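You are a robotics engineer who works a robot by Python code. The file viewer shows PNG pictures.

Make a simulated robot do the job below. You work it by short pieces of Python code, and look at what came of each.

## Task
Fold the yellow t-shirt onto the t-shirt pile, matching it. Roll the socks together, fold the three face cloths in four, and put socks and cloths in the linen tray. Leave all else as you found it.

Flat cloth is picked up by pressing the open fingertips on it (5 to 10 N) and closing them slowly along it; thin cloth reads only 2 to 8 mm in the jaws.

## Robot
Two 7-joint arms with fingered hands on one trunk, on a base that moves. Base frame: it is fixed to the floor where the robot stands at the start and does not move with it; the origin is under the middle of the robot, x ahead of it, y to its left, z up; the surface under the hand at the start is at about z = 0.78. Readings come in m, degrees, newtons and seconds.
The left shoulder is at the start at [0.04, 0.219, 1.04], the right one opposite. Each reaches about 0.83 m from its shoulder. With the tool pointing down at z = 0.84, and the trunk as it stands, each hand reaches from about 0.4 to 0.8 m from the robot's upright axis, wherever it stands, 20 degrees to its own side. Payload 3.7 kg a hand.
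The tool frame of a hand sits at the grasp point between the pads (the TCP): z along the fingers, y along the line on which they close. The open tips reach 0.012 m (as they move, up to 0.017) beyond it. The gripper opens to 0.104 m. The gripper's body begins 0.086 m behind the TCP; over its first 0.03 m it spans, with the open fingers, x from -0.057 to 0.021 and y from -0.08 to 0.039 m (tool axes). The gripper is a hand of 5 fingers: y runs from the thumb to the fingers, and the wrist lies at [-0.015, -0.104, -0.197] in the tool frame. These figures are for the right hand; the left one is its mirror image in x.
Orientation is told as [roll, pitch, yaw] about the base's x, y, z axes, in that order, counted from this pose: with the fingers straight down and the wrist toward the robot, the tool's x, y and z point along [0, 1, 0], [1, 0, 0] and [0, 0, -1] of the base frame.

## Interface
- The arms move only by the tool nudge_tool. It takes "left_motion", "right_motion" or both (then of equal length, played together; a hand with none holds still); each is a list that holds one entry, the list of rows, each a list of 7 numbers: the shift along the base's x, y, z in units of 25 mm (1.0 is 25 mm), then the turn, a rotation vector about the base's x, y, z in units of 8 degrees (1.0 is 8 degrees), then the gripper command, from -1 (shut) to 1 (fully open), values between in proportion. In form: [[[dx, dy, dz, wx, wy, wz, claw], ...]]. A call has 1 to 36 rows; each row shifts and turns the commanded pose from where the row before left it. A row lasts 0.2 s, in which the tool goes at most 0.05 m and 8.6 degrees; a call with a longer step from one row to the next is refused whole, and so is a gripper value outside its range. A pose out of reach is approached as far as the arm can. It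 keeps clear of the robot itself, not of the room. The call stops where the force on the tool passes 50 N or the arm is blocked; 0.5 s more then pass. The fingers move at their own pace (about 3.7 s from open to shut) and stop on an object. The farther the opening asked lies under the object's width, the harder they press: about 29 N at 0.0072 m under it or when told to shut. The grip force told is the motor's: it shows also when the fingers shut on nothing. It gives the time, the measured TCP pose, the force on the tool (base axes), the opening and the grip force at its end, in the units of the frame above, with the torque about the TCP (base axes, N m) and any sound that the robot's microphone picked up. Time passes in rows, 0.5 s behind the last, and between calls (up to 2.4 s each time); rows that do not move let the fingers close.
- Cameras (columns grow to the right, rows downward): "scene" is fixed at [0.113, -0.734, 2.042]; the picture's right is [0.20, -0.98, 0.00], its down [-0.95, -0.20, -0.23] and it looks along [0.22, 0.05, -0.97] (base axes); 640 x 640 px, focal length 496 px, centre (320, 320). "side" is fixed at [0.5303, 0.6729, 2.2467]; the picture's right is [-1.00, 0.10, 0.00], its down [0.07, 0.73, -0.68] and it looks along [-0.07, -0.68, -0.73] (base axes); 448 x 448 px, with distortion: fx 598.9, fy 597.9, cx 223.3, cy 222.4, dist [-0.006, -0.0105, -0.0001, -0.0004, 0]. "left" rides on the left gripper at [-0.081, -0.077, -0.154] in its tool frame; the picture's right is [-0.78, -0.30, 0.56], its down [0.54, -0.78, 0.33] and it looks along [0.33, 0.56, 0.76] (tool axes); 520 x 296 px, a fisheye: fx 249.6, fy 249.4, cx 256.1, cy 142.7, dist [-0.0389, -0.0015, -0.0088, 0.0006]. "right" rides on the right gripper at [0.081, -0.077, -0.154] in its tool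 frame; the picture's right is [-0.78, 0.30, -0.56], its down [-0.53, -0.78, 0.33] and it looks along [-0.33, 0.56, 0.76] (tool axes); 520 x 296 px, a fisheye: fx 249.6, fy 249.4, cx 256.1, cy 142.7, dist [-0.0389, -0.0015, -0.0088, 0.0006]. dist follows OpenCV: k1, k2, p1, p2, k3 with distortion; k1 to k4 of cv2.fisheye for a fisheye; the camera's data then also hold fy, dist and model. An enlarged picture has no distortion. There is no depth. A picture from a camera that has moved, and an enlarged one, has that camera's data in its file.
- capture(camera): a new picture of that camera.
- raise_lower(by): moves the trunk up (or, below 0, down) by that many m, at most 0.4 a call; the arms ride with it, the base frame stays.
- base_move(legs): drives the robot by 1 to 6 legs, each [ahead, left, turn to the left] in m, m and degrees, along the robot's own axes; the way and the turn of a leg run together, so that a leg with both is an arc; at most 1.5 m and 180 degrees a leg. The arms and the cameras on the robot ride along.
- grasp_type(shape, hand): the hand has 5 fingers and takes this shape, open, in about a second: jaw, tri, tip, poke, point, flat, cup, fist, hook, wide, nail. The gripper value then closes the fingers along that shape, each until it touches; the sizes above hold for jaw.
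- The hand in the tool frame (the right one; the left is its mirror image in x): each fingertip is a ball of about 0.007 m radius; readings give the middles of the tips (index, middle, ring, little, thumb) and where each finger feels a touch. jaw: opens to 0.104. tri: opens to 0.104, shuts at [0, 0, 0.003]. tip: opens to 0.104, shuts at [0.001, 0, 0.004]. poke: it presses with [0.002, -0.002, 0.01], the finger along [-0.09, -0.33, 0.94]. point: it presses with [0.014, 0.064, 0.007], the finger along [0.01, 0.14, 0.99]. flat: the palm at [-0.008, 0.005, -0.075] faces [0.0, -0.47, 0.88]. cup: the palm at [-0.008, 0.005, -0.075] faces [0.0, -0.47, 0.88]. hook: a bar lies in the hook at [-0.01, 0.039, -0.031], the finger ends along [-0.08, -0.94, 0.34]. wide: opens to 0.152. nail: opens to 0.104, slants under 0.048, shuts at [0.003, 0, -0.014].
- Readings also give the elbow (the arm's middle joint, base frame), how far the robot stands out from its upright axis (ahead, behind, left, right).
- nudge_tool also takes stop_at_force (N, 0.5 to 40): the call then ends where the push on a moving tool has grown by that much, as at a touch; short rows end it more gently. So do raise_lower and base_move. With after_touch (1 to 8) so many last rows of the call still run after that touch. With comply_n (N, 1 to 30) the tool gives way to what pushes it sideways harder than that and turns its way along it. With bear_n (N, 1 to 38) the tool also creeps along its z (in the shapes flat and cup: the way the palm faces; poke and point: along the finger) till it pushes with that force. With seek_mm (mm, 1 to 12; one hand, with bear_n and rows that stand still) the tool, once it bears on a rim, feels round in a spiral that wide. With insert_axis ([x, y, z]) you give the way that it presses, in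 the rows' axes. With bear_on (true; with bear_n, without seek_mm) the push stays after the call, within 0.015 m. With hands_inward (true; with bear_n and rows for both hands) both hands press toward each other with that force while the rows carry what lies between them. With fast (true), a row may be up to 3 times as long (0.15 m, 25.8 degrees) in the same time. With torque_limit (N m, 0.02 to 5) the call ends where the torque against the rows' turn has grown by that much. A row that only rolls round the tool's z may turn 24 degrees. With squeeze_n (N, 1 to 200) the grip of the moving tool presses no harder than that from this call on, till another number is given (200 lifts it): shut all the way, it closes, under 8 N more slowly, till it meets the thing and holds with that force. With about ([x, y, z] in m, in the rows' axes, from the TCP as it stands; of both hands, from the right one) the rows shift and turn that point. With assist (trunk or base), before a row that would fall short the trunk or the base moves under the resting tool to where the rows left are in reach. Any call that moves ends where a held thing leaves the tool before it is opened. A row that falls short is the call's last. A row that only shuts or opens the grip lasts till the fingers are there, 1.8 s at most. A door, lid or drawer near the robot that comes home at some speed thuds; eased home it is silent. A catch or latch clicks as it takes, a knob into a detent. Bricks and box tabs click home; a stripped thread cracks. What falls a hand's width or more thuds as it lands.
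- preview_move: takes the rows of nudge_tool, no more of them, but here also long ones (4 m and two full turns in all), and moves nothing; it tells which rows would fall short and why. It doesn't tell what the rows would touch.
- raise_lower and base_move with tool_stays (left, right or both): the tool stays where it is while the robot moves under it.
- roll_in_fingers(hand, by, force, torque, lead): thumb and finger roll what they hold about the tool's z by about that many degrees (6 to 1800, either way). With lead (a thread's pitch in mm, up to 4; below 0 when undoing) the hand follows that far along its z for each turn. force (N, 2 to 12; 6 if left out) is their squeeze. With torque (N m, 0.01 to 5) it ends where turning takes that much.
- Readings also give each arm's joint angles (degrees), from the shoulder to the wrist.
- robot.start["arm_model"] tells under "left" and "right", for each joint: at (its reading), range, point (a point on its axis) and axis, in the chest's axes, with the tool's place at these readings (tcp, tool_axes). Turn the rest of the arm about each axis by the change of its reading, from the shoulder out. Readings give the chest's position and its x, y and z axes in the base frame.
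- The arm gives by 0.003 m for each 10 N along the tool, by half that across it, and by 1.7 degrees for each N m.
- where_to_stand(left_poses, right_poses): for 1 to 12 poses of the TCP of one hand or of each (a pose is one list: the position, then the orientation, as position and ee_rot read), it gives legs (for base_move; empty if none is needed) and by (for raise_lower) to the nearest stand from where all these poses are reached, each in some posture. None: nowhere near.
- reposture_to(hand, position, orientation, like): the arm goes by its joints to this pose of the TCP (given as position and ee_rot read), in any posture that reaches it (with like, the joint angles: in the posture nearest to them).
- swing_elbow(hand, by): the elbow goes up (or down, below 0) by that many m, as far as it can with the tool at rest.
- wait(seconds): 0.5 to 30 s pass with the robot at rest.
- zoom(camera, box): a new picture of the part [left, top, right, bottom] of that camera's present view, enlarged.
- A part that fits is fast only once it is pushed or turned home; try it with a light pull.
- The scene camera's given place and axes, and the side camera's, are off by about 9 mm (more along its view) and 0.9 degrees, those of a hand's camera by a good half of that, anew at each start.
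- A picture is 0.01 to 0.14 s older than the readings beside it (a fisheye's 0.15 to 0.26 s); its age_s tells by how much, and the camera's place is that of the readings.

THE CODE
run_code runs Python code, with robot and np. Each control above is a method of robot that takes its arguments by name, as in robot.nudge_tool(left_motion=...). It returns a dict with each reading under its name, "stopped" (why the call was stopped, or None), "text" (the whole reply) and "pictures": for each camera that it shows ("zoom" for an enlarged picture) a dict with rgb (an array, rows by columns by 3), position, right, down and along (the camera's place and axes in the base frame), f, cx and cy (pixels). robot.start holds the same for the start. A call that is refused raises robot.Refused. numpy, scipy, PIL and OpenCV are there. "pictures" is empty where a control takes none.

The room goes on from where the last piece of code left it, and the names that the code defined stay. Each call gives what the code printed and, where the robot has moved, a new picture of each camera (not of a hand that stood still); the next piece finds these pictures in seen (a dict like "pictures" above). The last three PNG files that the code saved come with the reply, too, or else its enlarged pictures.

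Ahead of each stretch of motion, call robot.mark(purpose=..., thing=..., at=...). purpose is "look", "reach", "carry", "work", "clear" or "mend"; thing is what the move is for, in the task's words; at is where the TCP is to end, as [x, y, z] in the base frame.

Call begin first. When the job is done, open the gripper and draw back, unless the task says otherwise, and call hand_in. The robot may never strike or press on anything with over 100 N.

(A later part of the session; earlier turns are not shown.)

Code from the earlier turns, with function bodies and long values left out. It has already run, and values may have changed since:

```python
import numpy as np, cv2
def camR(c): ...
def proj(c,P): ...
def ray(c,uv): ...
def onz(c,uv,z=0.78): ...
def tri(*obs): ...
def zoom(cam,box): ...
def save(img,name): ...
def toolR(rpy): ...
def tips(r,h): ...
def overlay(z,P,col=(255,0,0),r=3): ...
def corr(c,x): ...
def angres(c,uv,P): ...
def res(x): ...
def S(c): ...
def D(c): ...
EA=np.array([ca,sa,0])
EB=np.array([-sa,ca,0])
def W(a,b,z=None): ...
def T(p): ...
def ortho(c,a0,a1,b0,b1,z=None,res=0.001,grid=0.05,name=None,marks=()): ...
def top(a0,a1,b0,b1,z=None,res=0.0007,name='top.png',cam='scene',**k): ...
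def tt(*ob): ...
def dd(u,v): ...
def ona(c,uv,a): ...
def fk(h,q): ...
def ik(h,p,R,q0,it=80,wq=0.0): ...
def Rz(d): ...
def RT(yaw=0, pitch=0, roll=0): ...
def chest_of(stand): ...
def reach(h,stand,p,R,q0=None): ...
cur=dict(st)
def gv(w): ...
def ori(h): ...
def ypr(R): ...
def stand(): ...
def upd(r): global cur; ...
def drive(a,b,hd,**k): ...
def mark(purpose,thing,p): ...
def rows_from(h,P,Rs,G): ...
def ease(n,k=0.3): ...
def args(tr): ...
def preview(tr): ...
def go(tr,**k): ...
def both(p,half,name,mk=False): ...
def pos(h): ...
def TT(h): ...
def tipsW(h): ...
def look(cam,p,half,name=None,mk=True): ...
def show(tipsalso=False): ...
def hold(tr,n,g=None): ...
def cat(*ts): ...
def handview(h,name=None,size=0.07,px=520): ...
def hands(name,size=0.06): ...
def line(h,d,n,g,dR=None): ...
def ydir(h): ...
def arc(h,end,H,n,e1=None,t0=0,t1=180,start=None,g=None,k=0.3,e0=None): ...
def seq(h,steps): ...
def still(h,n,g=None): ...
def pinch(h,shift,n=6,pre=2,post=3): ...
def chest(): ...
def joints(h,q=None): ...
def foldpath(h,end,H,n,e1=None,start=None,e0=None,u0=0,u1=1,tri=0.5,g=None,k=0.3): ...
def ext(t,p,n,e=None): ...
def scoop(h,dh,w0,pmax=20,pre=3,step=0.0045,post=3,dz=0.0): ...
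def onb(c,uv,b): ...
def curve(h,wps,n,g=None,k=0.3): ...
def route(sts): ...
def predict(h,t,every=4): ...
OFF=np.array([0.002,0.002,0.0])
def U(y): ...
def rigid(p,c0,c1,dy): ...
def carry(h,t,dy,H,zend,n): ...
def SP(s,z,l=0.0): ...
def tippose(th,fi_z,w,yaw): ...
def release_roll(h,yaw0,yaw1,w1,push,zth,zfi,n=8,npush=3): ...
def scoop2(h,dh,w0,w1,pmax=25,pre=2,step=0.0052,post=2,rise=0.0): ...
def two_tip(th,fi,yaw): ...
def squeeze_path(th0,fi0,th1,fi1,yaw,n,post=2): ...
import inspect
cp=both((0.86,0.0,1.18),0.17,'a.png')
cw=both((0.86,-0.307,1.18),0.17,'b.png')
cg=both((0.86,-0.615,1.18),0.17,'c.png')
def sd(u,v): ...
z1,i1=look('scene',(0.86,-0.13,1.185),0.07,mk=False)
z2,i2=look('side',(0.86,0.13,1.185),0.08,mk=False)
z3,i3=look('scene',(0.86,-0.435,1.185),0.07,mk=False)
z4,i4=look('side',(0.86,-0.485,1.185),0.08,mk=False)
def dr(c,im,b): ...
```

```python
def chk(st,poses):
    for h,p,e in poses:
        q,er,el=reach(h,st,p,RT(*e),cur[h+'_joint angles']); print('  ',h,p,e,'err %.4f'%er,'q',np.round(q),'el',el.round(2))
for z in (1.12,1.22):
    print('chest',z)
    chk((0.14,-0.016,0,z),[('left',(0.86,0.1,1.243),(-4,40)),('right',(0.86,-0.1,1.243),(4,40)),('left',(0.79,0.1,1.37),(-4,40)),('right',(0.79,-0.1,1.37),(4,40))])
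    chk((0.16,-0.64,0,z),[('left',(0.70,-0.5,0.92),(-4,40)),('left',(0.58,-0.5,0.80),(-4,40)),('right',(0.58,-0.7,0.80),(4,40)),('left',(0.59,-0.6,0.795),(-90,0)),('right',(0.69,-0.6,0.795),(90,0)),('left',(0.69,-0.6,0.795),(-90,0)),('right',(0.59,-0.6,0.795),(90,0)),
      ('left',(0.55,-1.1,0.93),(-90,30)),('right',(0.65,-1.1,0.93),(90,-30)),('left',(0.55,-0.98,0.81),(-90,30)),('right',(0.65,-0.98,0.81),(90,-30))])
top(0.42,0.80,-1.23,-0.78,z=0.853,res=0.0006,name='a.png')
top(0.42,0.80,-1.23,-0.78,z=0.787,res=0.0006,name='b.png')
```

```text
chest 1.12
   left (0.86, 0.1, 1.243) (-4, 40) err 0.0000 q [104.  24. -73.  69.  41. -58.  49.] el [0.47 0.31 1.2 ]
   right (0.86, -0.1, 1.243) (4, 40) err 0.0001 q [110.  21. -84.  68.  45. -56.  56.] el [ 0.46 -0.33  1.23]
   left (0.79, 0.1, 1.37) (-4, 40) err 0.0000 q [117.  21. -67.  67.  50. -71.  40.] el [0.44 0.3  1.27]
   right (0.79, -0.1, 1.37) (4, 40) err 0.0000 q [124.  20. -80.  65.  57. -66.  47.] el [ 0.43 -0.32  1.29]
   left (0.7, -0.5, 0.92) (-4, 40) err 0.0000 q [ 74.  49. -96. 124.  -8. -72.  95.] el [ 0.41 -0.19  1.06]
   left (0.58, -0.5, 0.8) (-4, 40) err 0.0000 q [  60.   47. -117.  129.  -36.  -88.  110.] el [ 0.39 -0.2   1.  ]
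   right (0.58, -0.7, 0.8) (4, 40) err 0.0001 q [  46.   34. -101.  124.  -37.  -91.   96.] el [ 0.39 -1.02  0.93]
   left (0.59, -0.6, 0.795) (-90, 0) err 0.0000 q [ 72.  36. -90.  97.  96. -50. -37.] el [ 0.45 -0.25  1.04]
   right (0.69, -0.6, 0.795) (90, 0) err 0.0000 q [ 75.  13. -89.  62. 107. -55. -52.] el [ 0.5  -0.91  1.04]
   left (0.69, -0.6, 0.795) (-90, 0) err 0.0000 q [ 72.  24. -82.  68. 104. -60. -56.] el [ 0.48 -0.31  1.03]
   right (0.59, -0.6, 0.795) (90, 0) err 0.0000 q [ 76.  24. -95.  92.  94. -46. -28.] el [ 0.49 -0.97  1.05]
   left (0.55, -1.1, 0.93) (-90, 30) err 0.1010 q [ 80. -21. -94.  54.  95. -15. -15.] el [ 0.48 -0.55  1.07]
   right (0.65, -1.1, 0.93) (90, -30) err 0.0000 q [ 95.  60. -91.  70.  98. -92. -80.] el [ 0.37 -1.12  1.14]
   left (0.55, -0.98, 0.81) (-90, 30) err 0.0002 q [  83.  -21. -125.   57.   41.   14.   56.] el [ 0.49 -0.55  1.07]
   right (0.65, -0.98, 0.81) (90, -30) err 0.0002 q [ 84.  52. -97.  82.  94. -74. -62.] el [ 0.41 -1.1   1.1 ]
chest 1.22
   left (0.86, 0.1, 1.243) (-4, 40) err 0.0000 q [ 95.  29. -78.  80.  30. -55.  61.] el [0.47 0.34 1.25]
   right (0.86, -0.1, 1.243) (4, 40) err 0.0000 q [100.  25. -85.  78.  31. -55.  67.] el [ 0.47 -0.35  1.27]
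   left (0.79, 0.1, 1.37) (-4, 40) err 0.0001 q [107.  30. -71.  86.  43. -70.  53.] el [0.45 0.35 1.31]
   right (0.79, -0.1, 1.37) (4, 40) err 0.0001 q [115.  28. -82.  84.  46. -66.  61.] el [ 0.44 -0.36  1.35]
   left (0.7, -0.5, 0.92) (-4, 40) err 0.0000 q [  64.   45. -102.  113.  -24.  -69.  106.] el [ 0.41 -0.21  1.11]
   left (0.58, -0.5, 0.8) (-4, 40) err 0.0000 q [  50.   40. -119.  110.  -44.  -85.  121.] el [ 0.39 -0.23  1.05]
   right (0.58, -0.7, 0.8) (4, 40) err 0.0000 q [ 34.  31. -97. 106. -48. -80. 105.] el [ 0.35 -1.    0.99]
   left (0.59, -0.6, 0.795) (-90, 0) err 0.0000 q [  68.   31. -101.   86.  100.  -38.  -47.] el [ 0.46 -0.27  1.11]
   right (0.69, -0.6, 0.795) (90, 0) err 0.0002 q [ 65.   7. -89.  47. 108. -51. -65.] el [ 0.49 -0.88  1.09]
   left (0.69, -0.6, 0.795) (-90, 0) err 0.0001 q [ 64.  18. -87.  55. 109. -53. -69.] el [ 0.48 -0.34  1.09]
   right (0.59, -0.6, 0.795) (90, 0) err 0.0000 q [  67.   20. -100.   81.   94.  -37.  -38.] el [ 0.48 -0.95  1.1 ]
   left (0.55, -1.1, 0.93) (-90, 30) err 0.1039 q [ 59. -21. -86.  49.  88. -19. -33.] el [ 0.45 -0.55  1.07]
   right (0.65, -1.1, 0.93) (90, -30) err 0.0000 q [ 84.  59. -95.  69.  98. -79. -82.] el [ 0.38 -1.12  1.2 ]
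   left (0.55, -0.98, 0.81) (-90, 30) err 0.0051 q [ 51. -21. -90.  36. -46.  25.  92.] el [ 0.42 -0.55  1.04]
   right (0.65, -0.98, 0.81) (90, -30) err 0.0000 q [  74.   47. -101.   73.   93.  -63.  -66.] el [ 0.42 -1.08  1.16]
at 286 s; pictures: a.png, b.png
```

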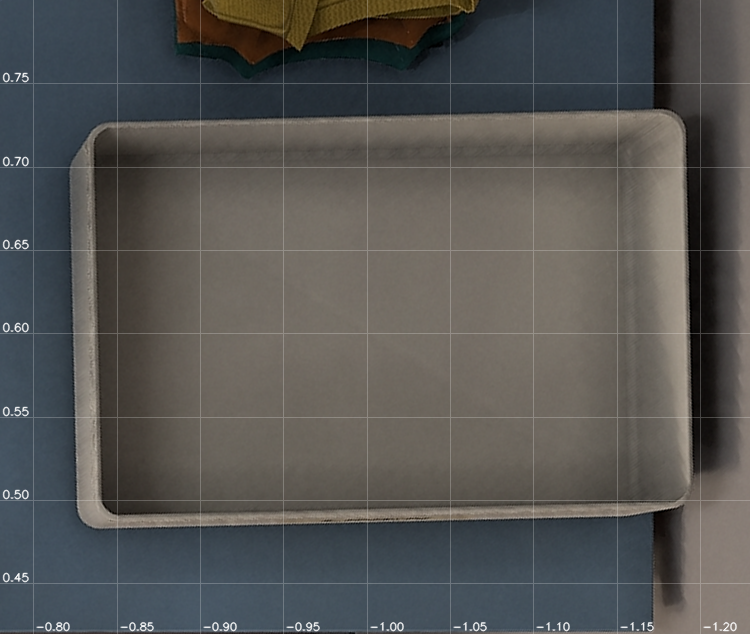

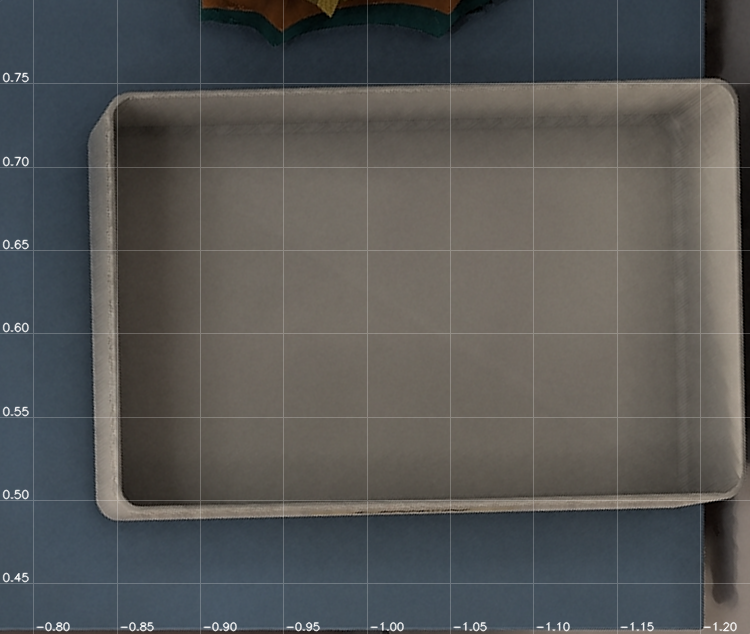

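```python
qL=np.array([72,30,-90,90,96,-50,-37.]); qR=np.array([75,20,-89,75,100,-55,-50.])
def chk2(st,poses,v=True):
    out=[]
    for h,p,e in poses:
        q,er,el=reach(h,st,p,RT(*e),qL if h=='left' else qR)
        if v: print('  ',h[0],p,e,'err %.4f'%er,'q',np.round(q),'el',el.round(2))
for st in [(0.2,-0.66,-15,1.12),(0.2,-0.66,-25,1.12)]:
  for aL,aR in [(0.555,0.655),(0.655,0.555)]:
    print(st)
    chk2(st,[('left',(aL,-0.62,0.795),(-90,0)),('right',(aR,-0.62,0.795),(90,0)),('left',(aL,-1.07,1.0),(-90,25)),('right',(aR,-1.07,1.0),(90,-25)),('left',(aL,-1.07,0.92),(-90,25)),('right',(aR,-1.07,0.92),(90,-25)),('left',(aL,-0.96,0.81),(-90,25)),('right',(aR,-0.96,0.81),(90,-25))])
  chk2(st,[('left',(0.86,-0.52,1.243),(-4,40)),('right',(0.86,-0.72,1.243),(4,40)),('left',(0.55,-0.52,0.8),(-4,40)),('right',(0.55,-0.72,0.8),(4,40))])
```

```text
(0.2, -0.66, -15, 1.12)
   l (0.555, -0.62, 0.795) (-90, 0) err 0.0001 q [ 70.  62. -96. 127.  75. -41. -11.] el [ 0.52 -0.24  1.06]
   r (0.655, -0.62, 0.795) (90, 0) err 0.0000 q [ 73.   1. -90.  68. 101. -55. -47.] el [ 0.48 -0.94  1.03]
   l (0.555, -1.07, 1.0) (-90, 25) err 0.0001 q [ 87.  -8. -83.  73.  76. -34.  10.] el [ 0.58 -0.6   1.11]
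   r (0.655, -1.07, 1.0) (90, -25) err 0.0000 q [100.  38. -88.  64. 106. -98. -76.] el [ 0.38 -1.12  1.17]
   l (0.555, -1.07, 0.92) (-90, 25) err 0.0000 q [ 78.  -8. -87.  71.  70. -29.   9.] el [ 0.57 -0.6   1.06]
   r (0.655, -1.07, 0.92) (90, -25) err 0.0001 q [ 92.  40. -90.  68. 103. -89. -77.] el [ 0.38 -1.13  1.13]
   l (0.555, -0.96, 0.81) (-90, 25) err 0.0000 q [ 61.  11. -88.  90.  54. -25.   9.] el [ 0.57 -0.49  0.97]
   r (0.655, -0.96, 0.81) (90, -25) err 0.0000 q [ 83.  32. -95.  76.  97. -74. -63.] el [ 0.41 -1.1   1.09]
(0.2, -0.66, -15, 1.12)
   l (0.655, -0.62, 0.795) (-90, 0) err 0.0001 q [ 71.  56. -90. 106.  95. -45. -33.] el [ 0.54 -0.26  1.06]
   r (0.555, -0.62, 0.795) (90, 0) err 0.0003 q [ 75.  10. -96.  96.  88. -48. -24.] el [ 0.46 -1.    1.04]
   l (0.655, -1.07, 1.0) (-90, 25) err 0.0001 q [ 85. -13. -75.  47.  99. -40. -27.] el [ 0.57 -0.62  1.1 ]
   r (0.555, -1.07, 1.0) (90, -25) err 0.0000 q [101.  56. -87.  93. 108. -97. -66.] el [ 0.3  -1.17  1.16]
   l (0.655, -1.07, 0.92) (-90, 25) err 0.0001 q [ 76. -13. -77.  45.  98. -35. -34.] el [ 0.56 -0.62  1.05]
   r (0.555, -1.07, 0.92) (90, -25) err 0.0003 q [ 93.  58. -91.  96. 103. -87. -67.] el [ 0.29 -1.18  1.13]
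   l (0.655, -0.96, 0.81) (-90, 25) err 0.0000 q [ 64.   8. -82.  68.  95. -27. -36.] el [ 0.58 -0.51  0.98]
   r (0.555, -0.96, 0.81) (90, -25) err 0.0000 q [ 84.  47. -99. 104.  92. -70. -50.] el [ 0.35 -1.15  1.09]
   l (0.86, -0.52, 1.243) (-4, 40) err 0.0003 q [105.  55. -70. 102.  42. -75.  54.] el [ 0.54 -0.26  1.18]
   r (0.86, -0.72, 1.243) (4, 40) err 0.0002 q [109.   3. -78.  67.  43. -57.  57.] el [ 0.47 -0.96  1.23]
   l (0.55, -0.52, 0.8) (-4, 40) err 0.0000 q [-10.  57. -63. 141. -65. -84.  95.] el [ 0.34 -0.2   0.93]
   r (0.55, -0.72, 0.8) (4, 40) err 0.0000 q [  3.  22. -66. 125. -51. -59.  61.] el [ 0.18 -0.98  0.82]
(0.2, -0.66, -25, 1.12)
   l (0.555, -0.62, 0.795) (-90, 0) err 0.0000 q [ 68.  76. -97. 134.  69. -37.  -5.] el [ 0.54 -0.24  1.08]
   r (0.655, -0.62, 0.795) (90, 0) err 0.0000 q [ 72. -14. -89.  54. 104. -60. -56.] el [ 0.45 -0.91  1.03]
   l (0.555, -1.07, 1.0) (-90, 25) err 0.0001 q [ 87.   5. -84.  84.  66. -36.  24.] el [ 0.62 -0.6   1.11]
   r (0.655, -1.07, 1.0) (90, -25) err 0.0000 q [100.  19. -89.  47. 106. -99. -85.] el [ 0.38 -1.08  1.17]
   l (0.555, -1.07, 0.92) (-90, 25) err 0.0001 q [ 77.   5. -86.  82.  56. -32.  24.] el [ 0.61 -0.6   1.05]
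   r (0.655, -1.07, 0.92) (90, -25) err 0.0001 q [ 92.  21. -91.  52. 104. -90. -84.] el [ 0.38 -1.09  1.13]
   l (0.555, -0.96, 0.81) (-90, 25) err 0.0000 q [ 56.  22. -81.  99.  42. -29.  19.] el [ 0.6  -0.49  0.96]
   r (0.655, -0.96, 0.81) (90, -25) err 0.0001 q [ 83.  15. -95.  62.  99. -76. -70.] el [ 0.4  -1.06  1.08]
(0.2, -0.66, -25, 1.12)
   l (0.655, -0.62, 0.795) (-90, 0) err 0.0002 q [ 69.  71. -91. 114.  93. -41. -30.] el [ 0.56 -0.26  1.08]
   r (0.555, -0.62, 0.795) (90, 0) err 0.0000 q [ 73.  -1. -95.  87.  93. -51. -33.] el [ 0.43 -0.98  1.03]
   l (0.655, -1.07, 1.0) (-90, 25) err 0.0000 q [ 86.   5. -80.  64.  91. -36. -11.] el [ 0.62 -0.6   1.1 ]
   r (0.555, -1.07, 1.0) (90, -25) err 0.0001 q [100.  40. -87.  82. 108. -96. -70.] el [ 0.29 -1.15  1.17]
   l (0.655, -1.07, 0.92) (-90, 25) err 0.0002 q [ 78.   4. -82.  63.  90. -30. -15.] el [ 0.61 -0.6   1.06]
   r (0.555, -1.07, 0.92) (90, -25) err 0.0000 q [ 93.  42. -91.  86. 104. -88. -71.] el [ 0.29 -1.16  1.13]
   l (0.655, -0.96, 0.81) (-90, 25) err 0.0001 q [ 65.  23. -85.  81.  84. -20. -18.] el [ 0.62 -0.5   0.99]
   r (0.555, -0.96, 0.81) (90, -25) err 0.0000 q [ 84.  32. -98.  94.  94. -72. -55.] el [ 0.33 -1.13  1.09]
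   l (0.86, -0.52, 1.243) (-4, 40) err 0.0000 q [105.  69. -66. 109.  43. -80.  52.] el [ 0.56 -0.27  1.16]
   r (0.86, -0.72, 1.243) (4, 40) err 0.0002 q [111. -11. -79.  53.  49. -49.  52.] el [ 0.44 -0.92  1.24]
   l (0.55, -0.52, 0.8) (-4, 40) err 0.0003 q [-13.  63. -71. 142. -70. -98. 103.] el [ 0.42 -0.22  0.96]
   r (0.55, -0.72, 0.8) (4, 40) err 0.0000 q [  5.  16. -67. 121. -45. -52.  55.] el [ 0.15 -0.95  0.81]
at 286 s; pictures: none, as the robot has not moved
```

```python
mark('reach','pink face cloth',(0.828,0.098,1.277))
r=upd(robot.raise_lower(by=0.10)); show(False)
tl=curve('left',[((0.69,0.095,1.19),(2,26)),((0.77,0.098,1.285),(-4,40)),((0.828,0.098,1.277),(-4,40))],16,g=gv(0.046))
tr=curve('right',[((0.69,-0.20,1.17),(12,26)),((0.77,-0.112,1.285),(4,40)),((0.828,-0.104,1.277),(4,40))],16,g=gv(0.046))
pv=preview({'left':tl,'right':tr}); predict('left',tl); predict('right',tr)
if 'every row is in reach' in pv['text']:
    r=go({'left':tl,'right':tr},squeeze_n=200); show(True)
    c1=both((0.845,0.10,1.26),0.07,'a.png',True); c2=both((0.845,-0.10,1.26),0.07,'b.png',True); hands('c.png')
```

```text
left p [0.6408 0.0693 1.0281] ypr [13.9  0.1  0. ] F [0.  0.4 0. ] w 0.055 gf 0.0 el [0.47 0.34 1.16] q [  93   29  -77  109   59 -104   87]
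right p [ 0.661  -0.2995  0.9986] ypr [25.  -0.2  0.1] F [-0.8 -0.  -0.3] w 0.0365 gf 0.1 el [ 0.33 -0.52  1.16] q [ 96  65 -87 102  86 -62  14]
stand [ 0.1395 -0.0158 -0.6     1.1376] t 287.6
every row is in reach
left fingertips at the last pose, as now bent (base frame): [[0.818, -0.258, 1.298], [0.825, -0.242, 1.298], [0.832, -0.226, 1.301], [0.833, -0.21, 1.312], [0.773, -0.227, 1.254]]
right fingertips at the last pose, as now bent (base frame): [[0.738, -0.426, 1.292], [0.733, -0.442, 1.292], [0.725, -0.457, 1.295], [0.713, -0.469, 1.306], [0.699, -0.419, 1.259]]
left elbow [[0.464, 0.354, 1.186, 0.0], [0.448, 0.37, 1.215, 0.0], [0.447, 0.363, 1.229, 0.0], [0.465, 0.333, 1.224, 0.0]] q [106.  28. -72.  79.  42. -65.  51.]
right elbow [[0.327, -0.514, 1.169, 0.0], [0.367, -0.483, 1.204, 0.0], [0.428, -0.396, 1.256, 0.0], [0.456, -0.349, 1.252, 0.0]] q [112.  24. -82.  77.  45. -61.  57.]
left p [0.8273 0.0994 1.2778] ypr [-4.2 39.8  0.1] F [0.1 1.  1. ] w 0.0462 gf 0.0 el [0.46 0.33 1.22] q [106  28 -71  79  42 -66  51]
   tips [[-0.0061, 0.0301, 0.0041], [0.0109, 0.0296, 0.0028], [0.0279, 0.0304, -0.0002], [0.0424, 0.0332, -0.0115], [0.0001, -0.0308, 0.0036]]
right p [ 0.8283 -0.1036  1.2783] ypr [ 3.8 40.2  0.1] F [ 0.3  0.1 -0.4] w 0.0455 gf 0.0 el [ 0.45 -0.35  1.25] q [112  24 -81  77  45 -62  57]
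   tips [[0.0065, 0.03, 0.0044], [-0.0105, 0.0307, 0.0033], [-0.0274, 0.0302, 0.0005], [-0.043, 0.032, -0.0124], [-0.0011, -0.0314, 0.0033]]
stand [ 0.1395 -0.0158 -0.6     1.1369] t 292.0
at 292 s; pictures: scene, right, left, side, a.png, b.png, c.png
```

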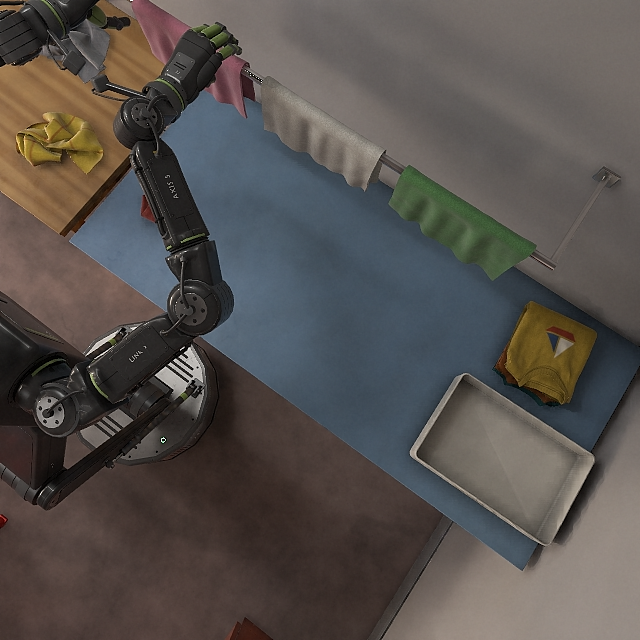

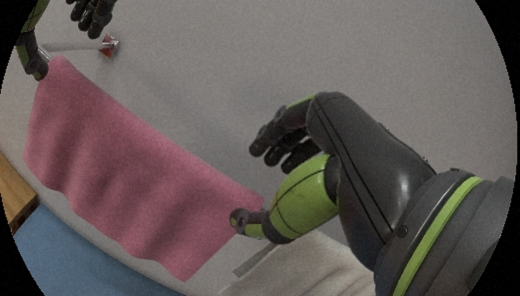

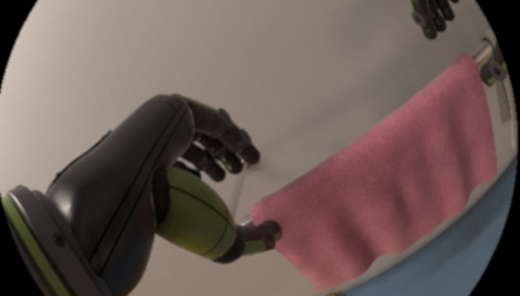

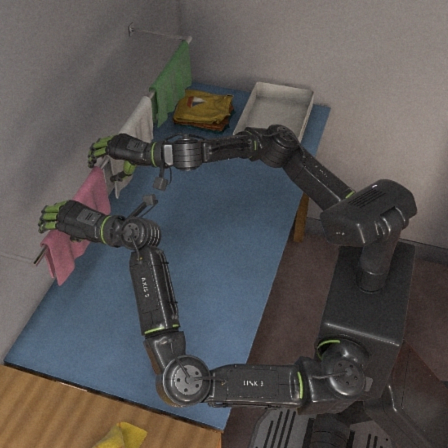

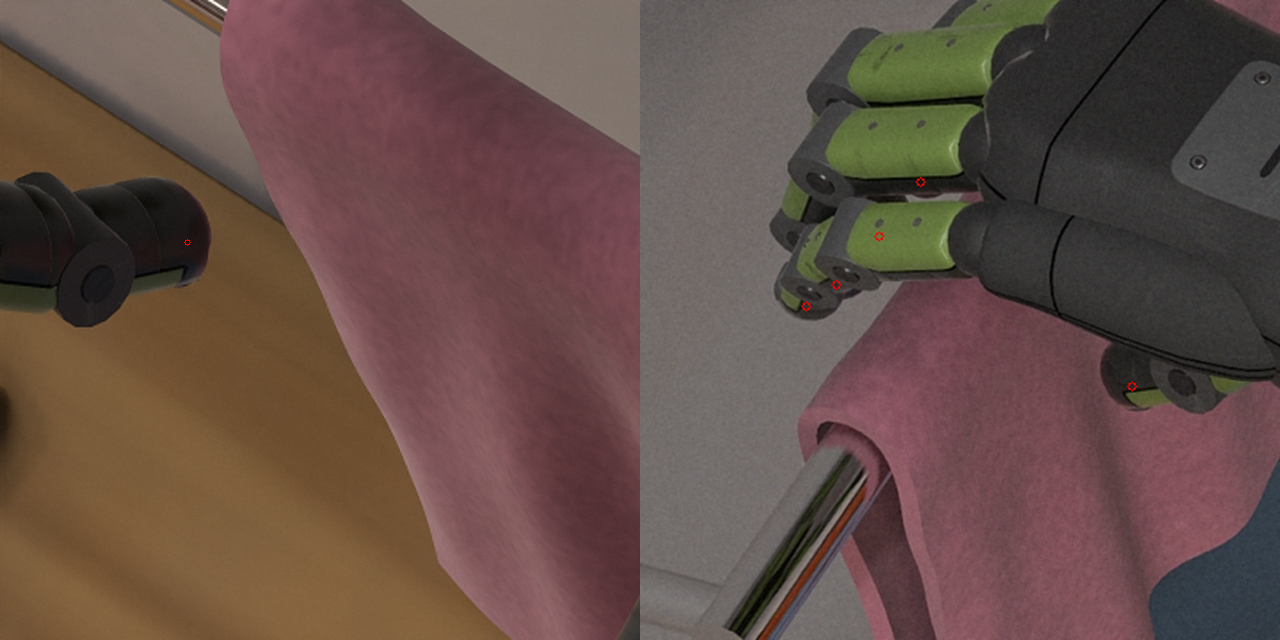

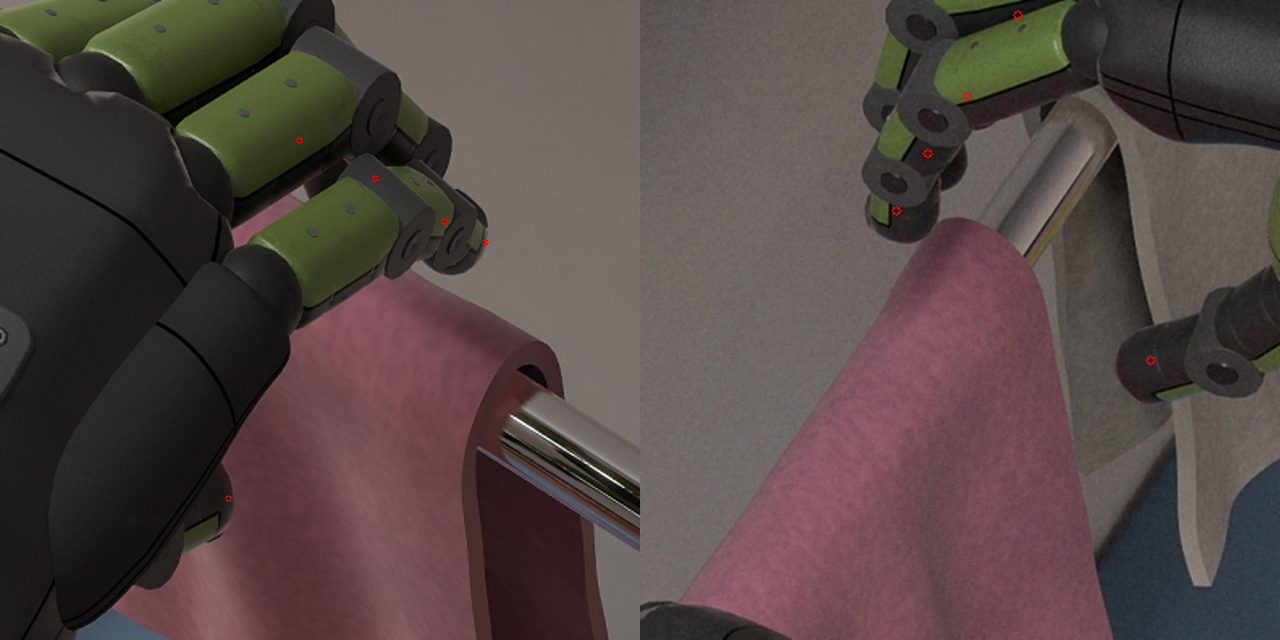

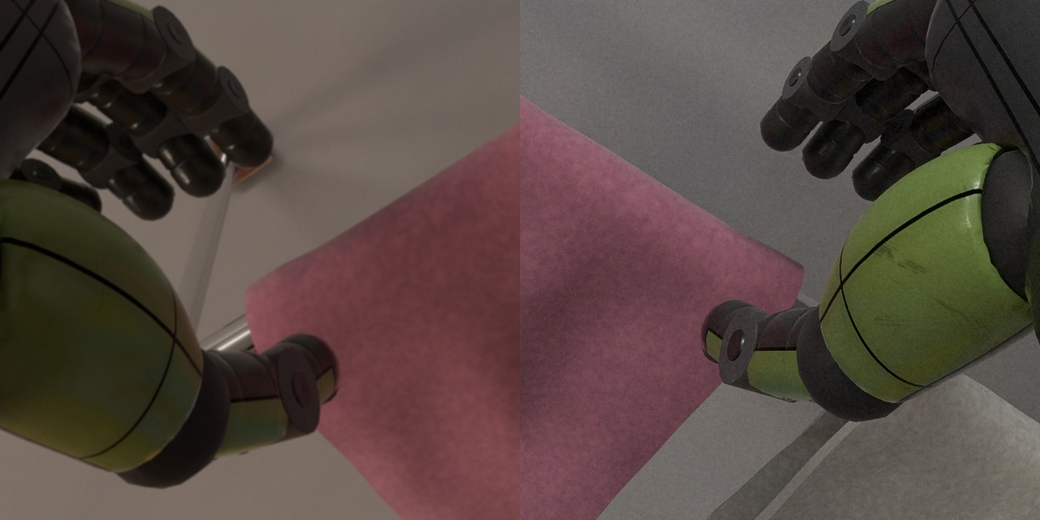

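```python
pL=tt((c1[0],(171,230)),(c1[1],sd(1131,378))); print('L thumb',pL,TT('left')[4], pL[0]-TT('left')[4])
pR=tt((c2[0],(197,495)),(c2[1],sd(1150,365))); print('R thumb',pR,TT('right')[4], pR[0]-TT('right')[4])
def railfit(obs):
    A=[];B=[]
    for c,uv in obs:
        d=ray(c,uv); o=T(c['position']); d=np.array([d@EA,d@EB,d[2]]); n=np.array([d[2],-d[0]]); n/=np.linalg.norm(n)
        A.append(n); B.append(n@o[[0,2]])
    x=np.linalg.lstsq(np.array(A),np.array(B),rcond=None)[0]; return x,np.array(A)@x-np.array(B)
print(railfit([(c2[0],(580,450)),(c2[1],sd(1050,178))]), railfit([(c2[0],(580,450)),(c1[1],sd(790,550))]), railfit([(c1[0],(207,2)),(c1[1],sd(790,550))]))
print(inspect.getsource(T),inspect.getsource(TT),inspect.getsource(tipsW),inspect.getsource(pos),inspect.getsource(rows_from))
```

```text
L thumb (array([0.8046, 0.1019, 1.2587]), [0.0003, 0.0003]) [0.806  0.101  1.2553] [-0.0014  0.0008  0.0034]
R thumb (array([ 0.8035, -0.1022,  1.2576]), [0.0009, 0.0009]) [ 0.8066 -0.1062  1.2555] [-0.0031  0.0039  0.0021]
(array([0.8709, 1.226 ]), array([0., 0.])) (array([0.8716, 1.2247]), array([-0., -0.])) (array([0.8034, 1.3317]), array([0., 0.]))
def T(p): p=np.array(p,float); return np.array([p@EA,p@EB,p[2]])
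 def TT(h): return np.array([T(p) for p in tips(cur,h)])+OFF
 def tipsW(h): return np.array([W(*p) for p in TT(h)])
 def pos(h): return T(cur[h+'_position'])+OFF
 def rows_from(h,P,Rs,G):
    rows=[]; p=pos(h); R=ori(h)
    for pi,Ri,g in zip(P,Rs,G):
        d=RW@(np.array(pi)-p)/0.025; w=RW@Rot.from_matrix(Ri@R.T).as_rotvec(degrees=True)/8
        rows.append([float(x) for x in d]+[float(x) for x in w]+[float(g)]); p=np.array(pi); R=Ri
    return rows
at 292 s; pictures: none, as the robot has not moved
```

```python
RA=np.array([0.8607,0,1.2415])
mark('reach','pink face cloth',(RA[0],0.098,RA[2]))
tl=curve('left',[((RA[0],0.097,RA[2]),(-4,40))],6); tr=curve('right',[((RA[0],-0.104,RA[2]),(4,40))],6)
tl=hold(hold(tl,1),5,-1.0); tr=hold(hold(tr,1),5,-1.0)
r=go({'left':tl,'right':tr},squeeze_n=8); show(True); print(r['stopped'],r.get('left_touch'),r.get('right_touch'))
c1=both((0.86,0.11,1.243),0.06,'a.png',True); c2=both((0.86,-0.11,1.243),0.06,'b.png',True); hands('c.png')
```

```text
left p [0.8602 0.0968 1.2451] ypr [-4.  40.3 -0.4] F [ 1.3 -0.1  5.8] w 0.0088 gf 7.8 el [0.47 0.32 1.2 ] q [102  26 -72  74  38 -60  51]
   tips [[-0.0073, 0.0129, 0.0049], [0.0106, 0.0124, 0.0042], [0.0284, 0.0103, 0.0012], [0.0429, 0.0058, -0.0119], [0.0001, -0.019, 0.0033]]
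right p [ 0.8604 -0.1042  1.2438] ypr [ 4.3 40.  -0.4] F [2.3 0.5 3.2] w 0.0099 gf 7.8 el [ 0.46 -0.34  1.23] q [108  22 -83  72  42 -56  57]
   tips [[0.0059, 0.0164, 0.0041], [-0.0111, 0.0142, 0.0055], [-0.0278, 0.0134, 0.0005], [-0.0433, 0.0074, -0.012], [0.0, -0.0183, 0.0042]]
stand [ 0.1395 -0.0158 -0.6     1.1379] t 296.4
None None None
at 296 s; pictures: scene, right, left, side, a.png, b.png, c.png
```

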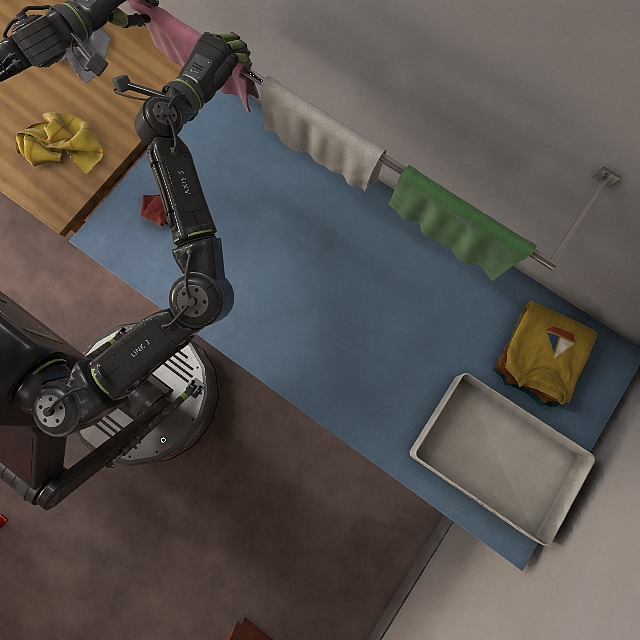

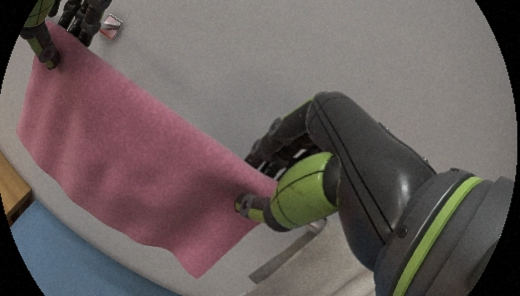

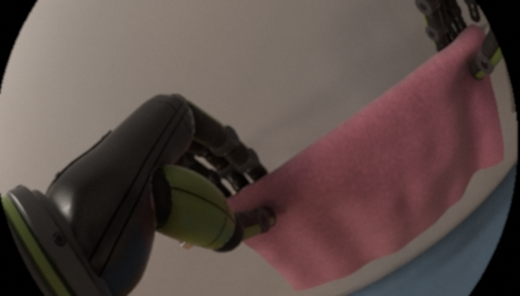

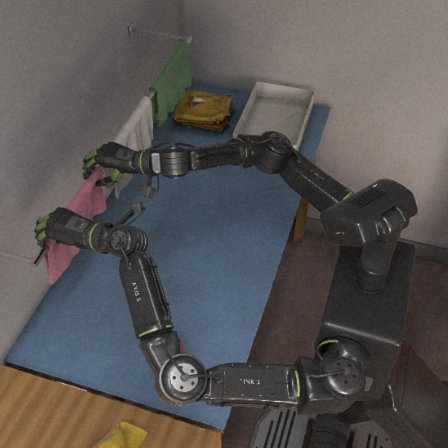

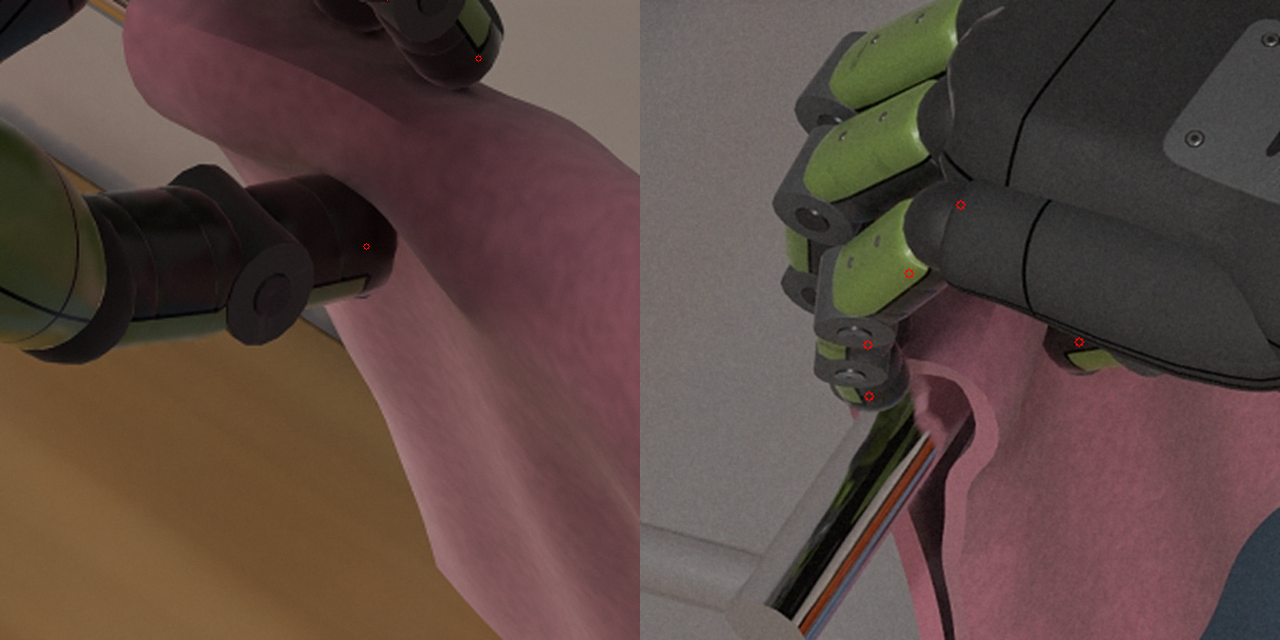

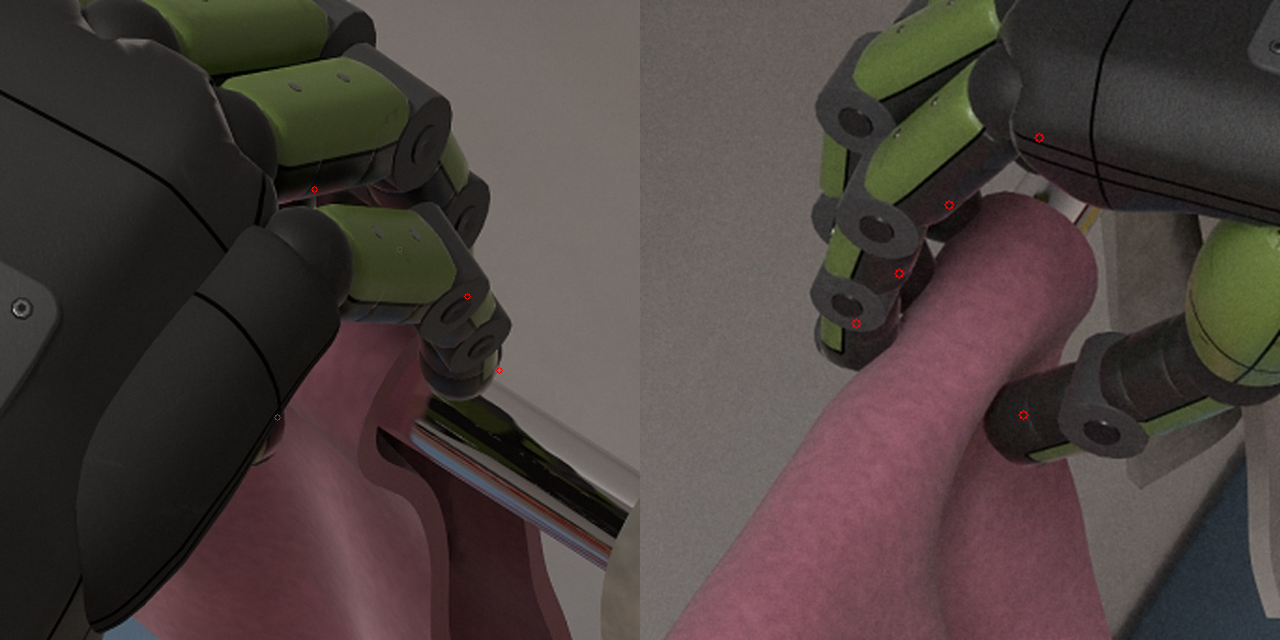

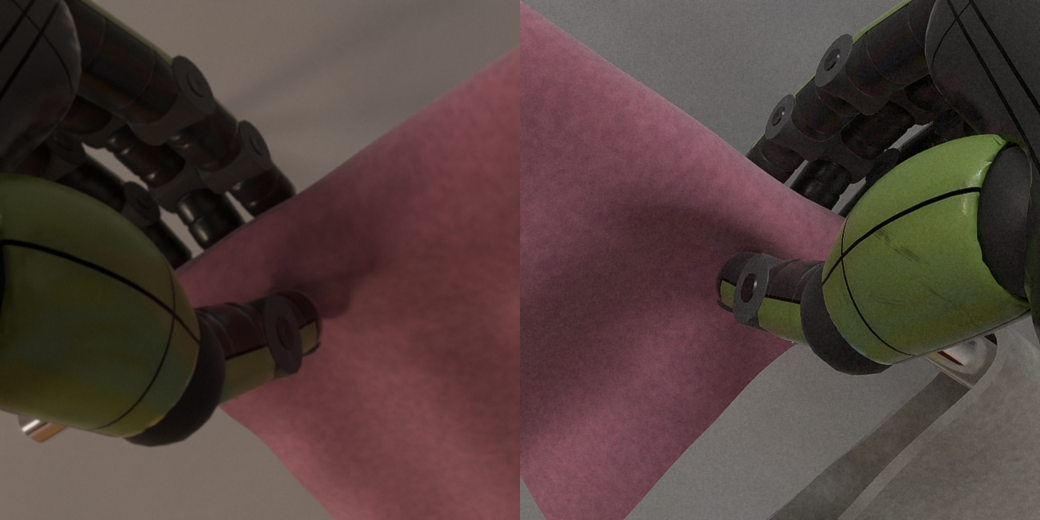

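```python
dz=np.array([-np.sin(np.radians(40)),0,np.cos(np.radians(40))])
mark('carry','pink face cloth',pos('right')+0.026*dz)
def offrail(h):
    d=np.r_[0.003,0.006,0.0085,0.0105,0.012,0.0135,0.015,0.017,0.020,0.026]
    return pos(h)+np.outer(d,dz),[ori(h)]*len(d),[-1.0]*len(d)
r=go({'left':offrail('left'),'right':offrail('right')},squeeze_n=8); show(True); print(r['stopped'])
c1=both((0.85,0.11,1.243),0.07,'a.png',False); c2=both((0.85,-0.11,1.243),0.07,'b.png',False); hands('c.png')
```

```text
left p [0.8428 0.0957 1.2626] ypr [-3.9 40.  -0.4] F [0.4 0.7 1. ] w 0.0044 gf 7.7 el [0.47 0.33 1.21] q [104  27 -71  77  40 -63  51]
   tips [[-0.0055, 0.0069, 0.0039], [0.0109, 0.0077, 0.0024], [0.0283, 0.0059, -0.0008], [0.0419, 0.0043, -0.0127], [0.0003, -0.0101, 0.0015]]
right p [ 0.8427 -0.1035  1.2616] ypr [ 4.2 39.9 -0.2] F [-0.3 -0.1 -0.2] w 0.002 gf 7.9 el [ 0.46 -0.35  1.24] q [110  24 -82  75  43 -60  57]
   tips [[0.0055, 0.0096, 0.0044], [-0.0115, 0.0084, 0.0046], [-0.0283, 0.0098, -0.0001], [-0.0419, 0.0036, -0.0119], [0.0015, -0.0086, 0.0028]]
stand [ 0.1395 -0.0158 -0.6     1.1378] t 299.5
None
at 300 s; pictures: scene, right, left, side, a.png, b.png, c.png
```

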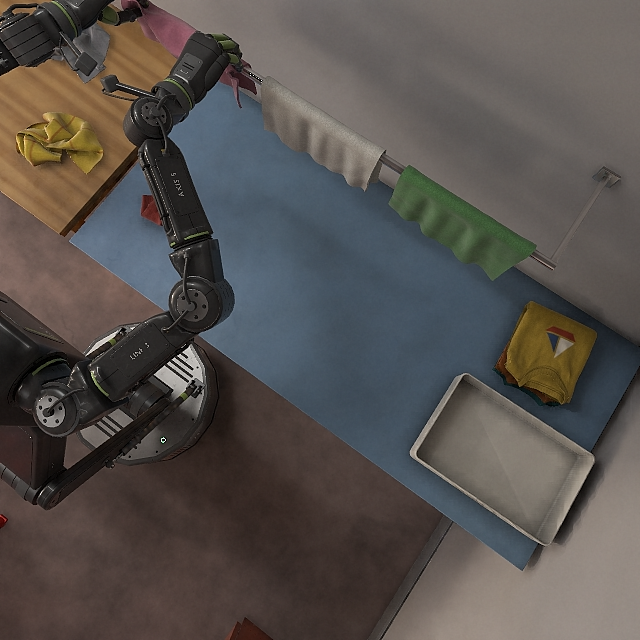

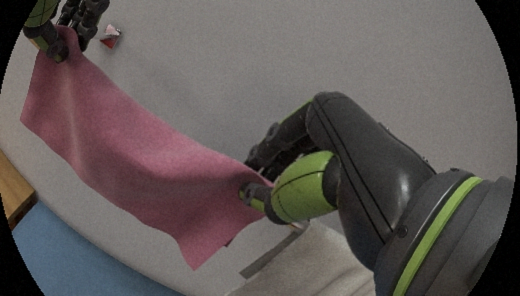

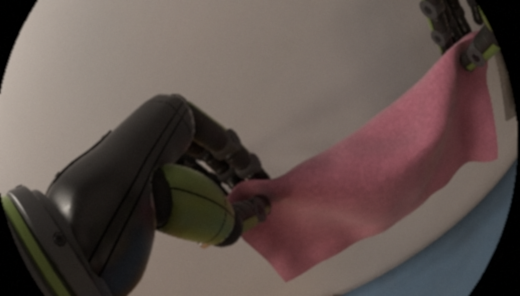

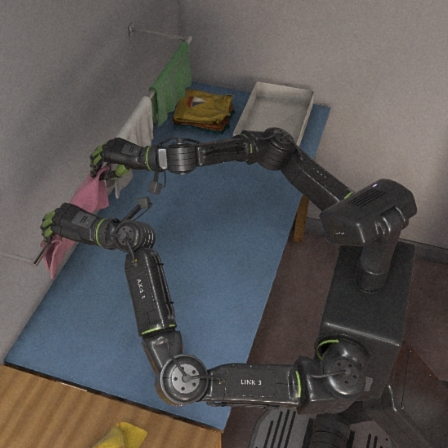

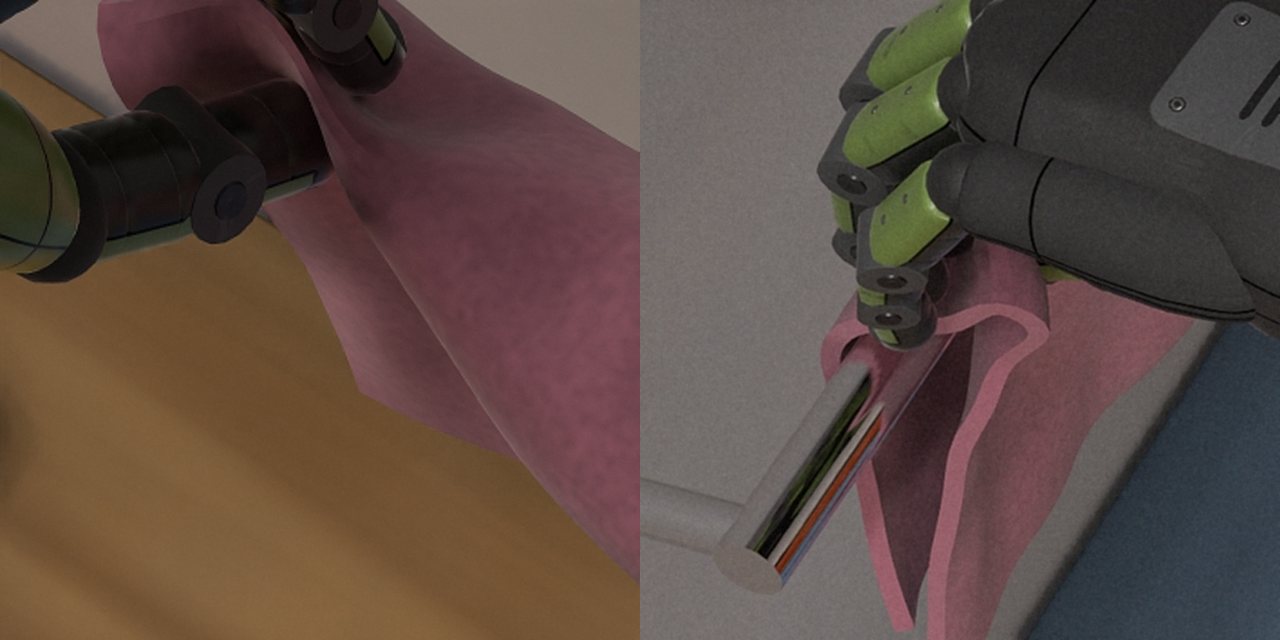

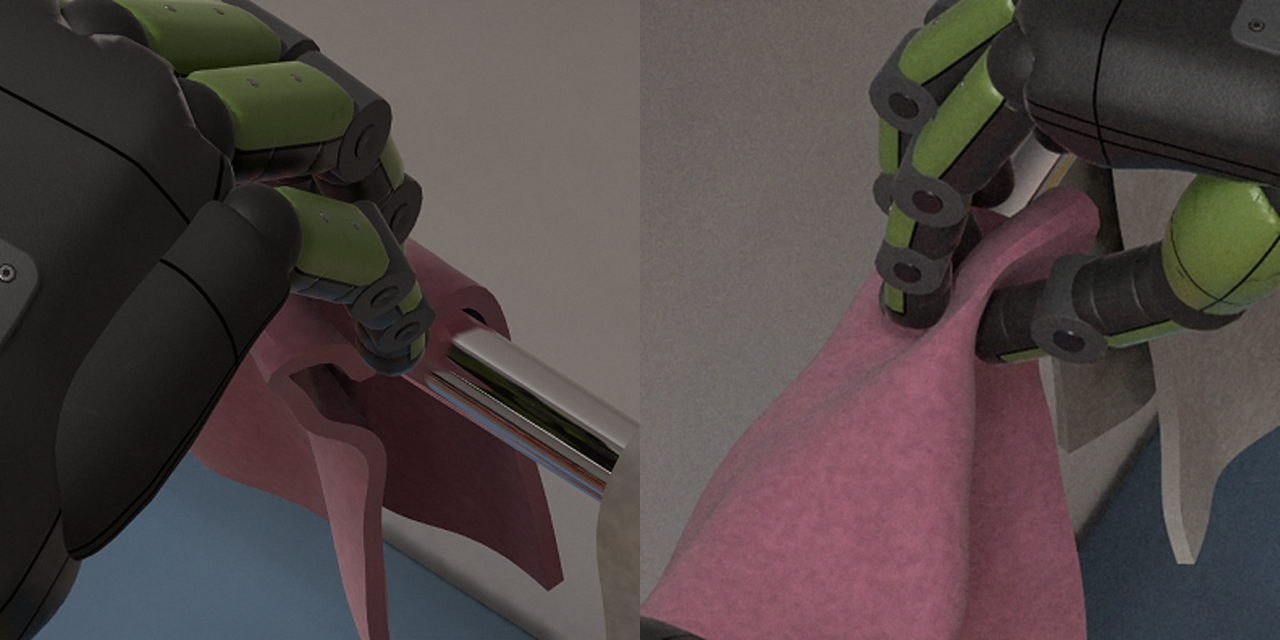

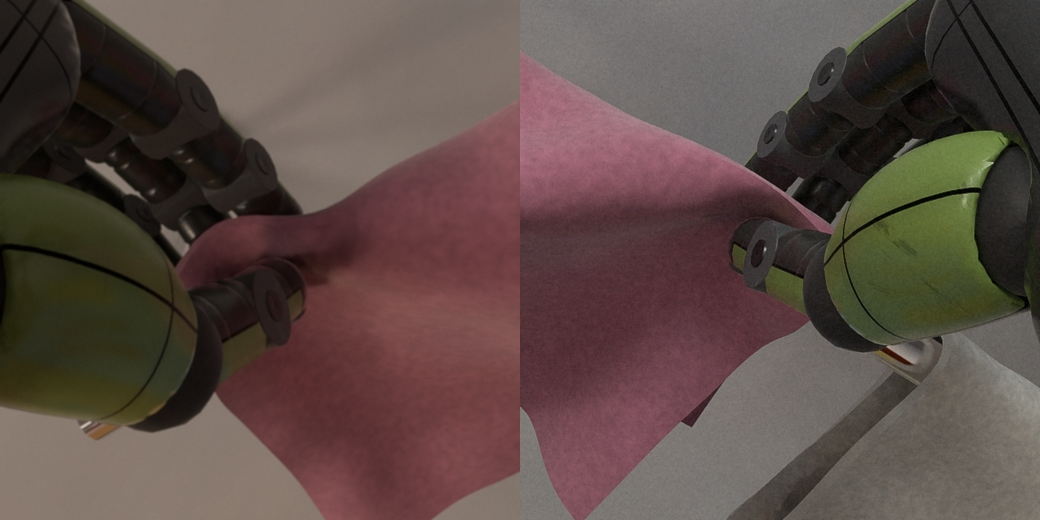

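```python
bc=-0.19
def carry(h,s):
    e=(-4*s,40); b0=pos(h)[1]
    return curve(h,[((0.815,b0,1.325),e),((0.77,b0-0.005,1.35),e),((0.725,b0-0.03,1.31),e),((0.705,bc+0.1*s+0.05,1.12),e),((0.70,bc+0.1*s,0.945),e)],24,g=-1.0)
tl=carry('left',1); tr=carry('right',-1)
print(np.linalg.norm(tl[0]-tr[0],axis=1).round(3))
pv=preview({'left':tl,'right':tr}); predict('left',tl); predict('right',tr)
if 'every row is in reach' in pv['text']:
    mark('carry','pink face cloth',tr[0][-1])
    r=go({'left':tl,'right':tr},squeeze_n=200); show(False); print(r['stopped'])
    c1=both((0.71,bc,0.88),0.2,'a.png',False); hands('c.png')
```

```text
[0.199 0.199 0.199 0.199 0.199 0.199 0.199 0.199 0.199 0.199 0.199 0.199 0.2   0.2   0.2   0.2   0.2   0.2   0.2   0.2   0.2   0.2   0.2   0.2  ]
every row is in reach
left fingertips at the last pose, as now bent (base frame): [[0.609, -0.371, 0.946], [0.617, -0.356, 0.947], [0.621, -0.339, 0.949], [0.62, -0.321, 0.956], [0.599, -0.359, 0.936]]
right fingertips at the last pose, as now bent (base frame): [[0.537, -0.543, 0.947], [0.53, -0.559, 0.946], [0.523, -0.575, 0.951], [0.506, -0.583, 0.956], [0.522, -0.543, 0.937]]
left elbow [[0.465, 0.321, 1.243, 0.0], [0.451, 0.342, 1.254, 0.0], [0.474, 0.319, 1.218, 0.0], [0.496, 0.278, 1.166, 0.0], [0.501, 0.244, 1.107, 0.0], [0.498, 0.229, 1.076, 0.0]] q [ 79.   8. -99. 100.   0. -89.  98.]
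right elbow [[0.452, -0.338, 1.269, 0.0], [0.419, -0.396, 1.273, 0.0], [0.383, -0.467, 1.213, 0.0], [0.332, -0.511, 1.155, 0.0], [0.301, -0.525, 1.118, 0.0], [0.297, -0.525, 1.099, 0.0]] q [ 71.  71. -91. 120.  -9. -45.  95.]
left p [ 0.7006 -0.0902  0.9443] ypr [-3.8 40.3  0.2] F [0.7 0.7 1. ] w 0.0 gf 29.2 el [0.49 0.23 1.08] q [  80    8 -100  101    0  -89   99]
right p [ 0.701  -0.2894  0.9451] ypr [ 3.9 39.9  0.1] F [-0.  -0.2 -0.7] w 0.0 gf 29.2 el [ 0.3  -0.53  1.1 ] q [ 73  70 -92 120  -8 -46  95]
stand [ 0.1395 -0.0158 -0.6     1.1371] t 305.6
None
at 306 s; pictures: scene, right, left, side, a.png, c.png
```

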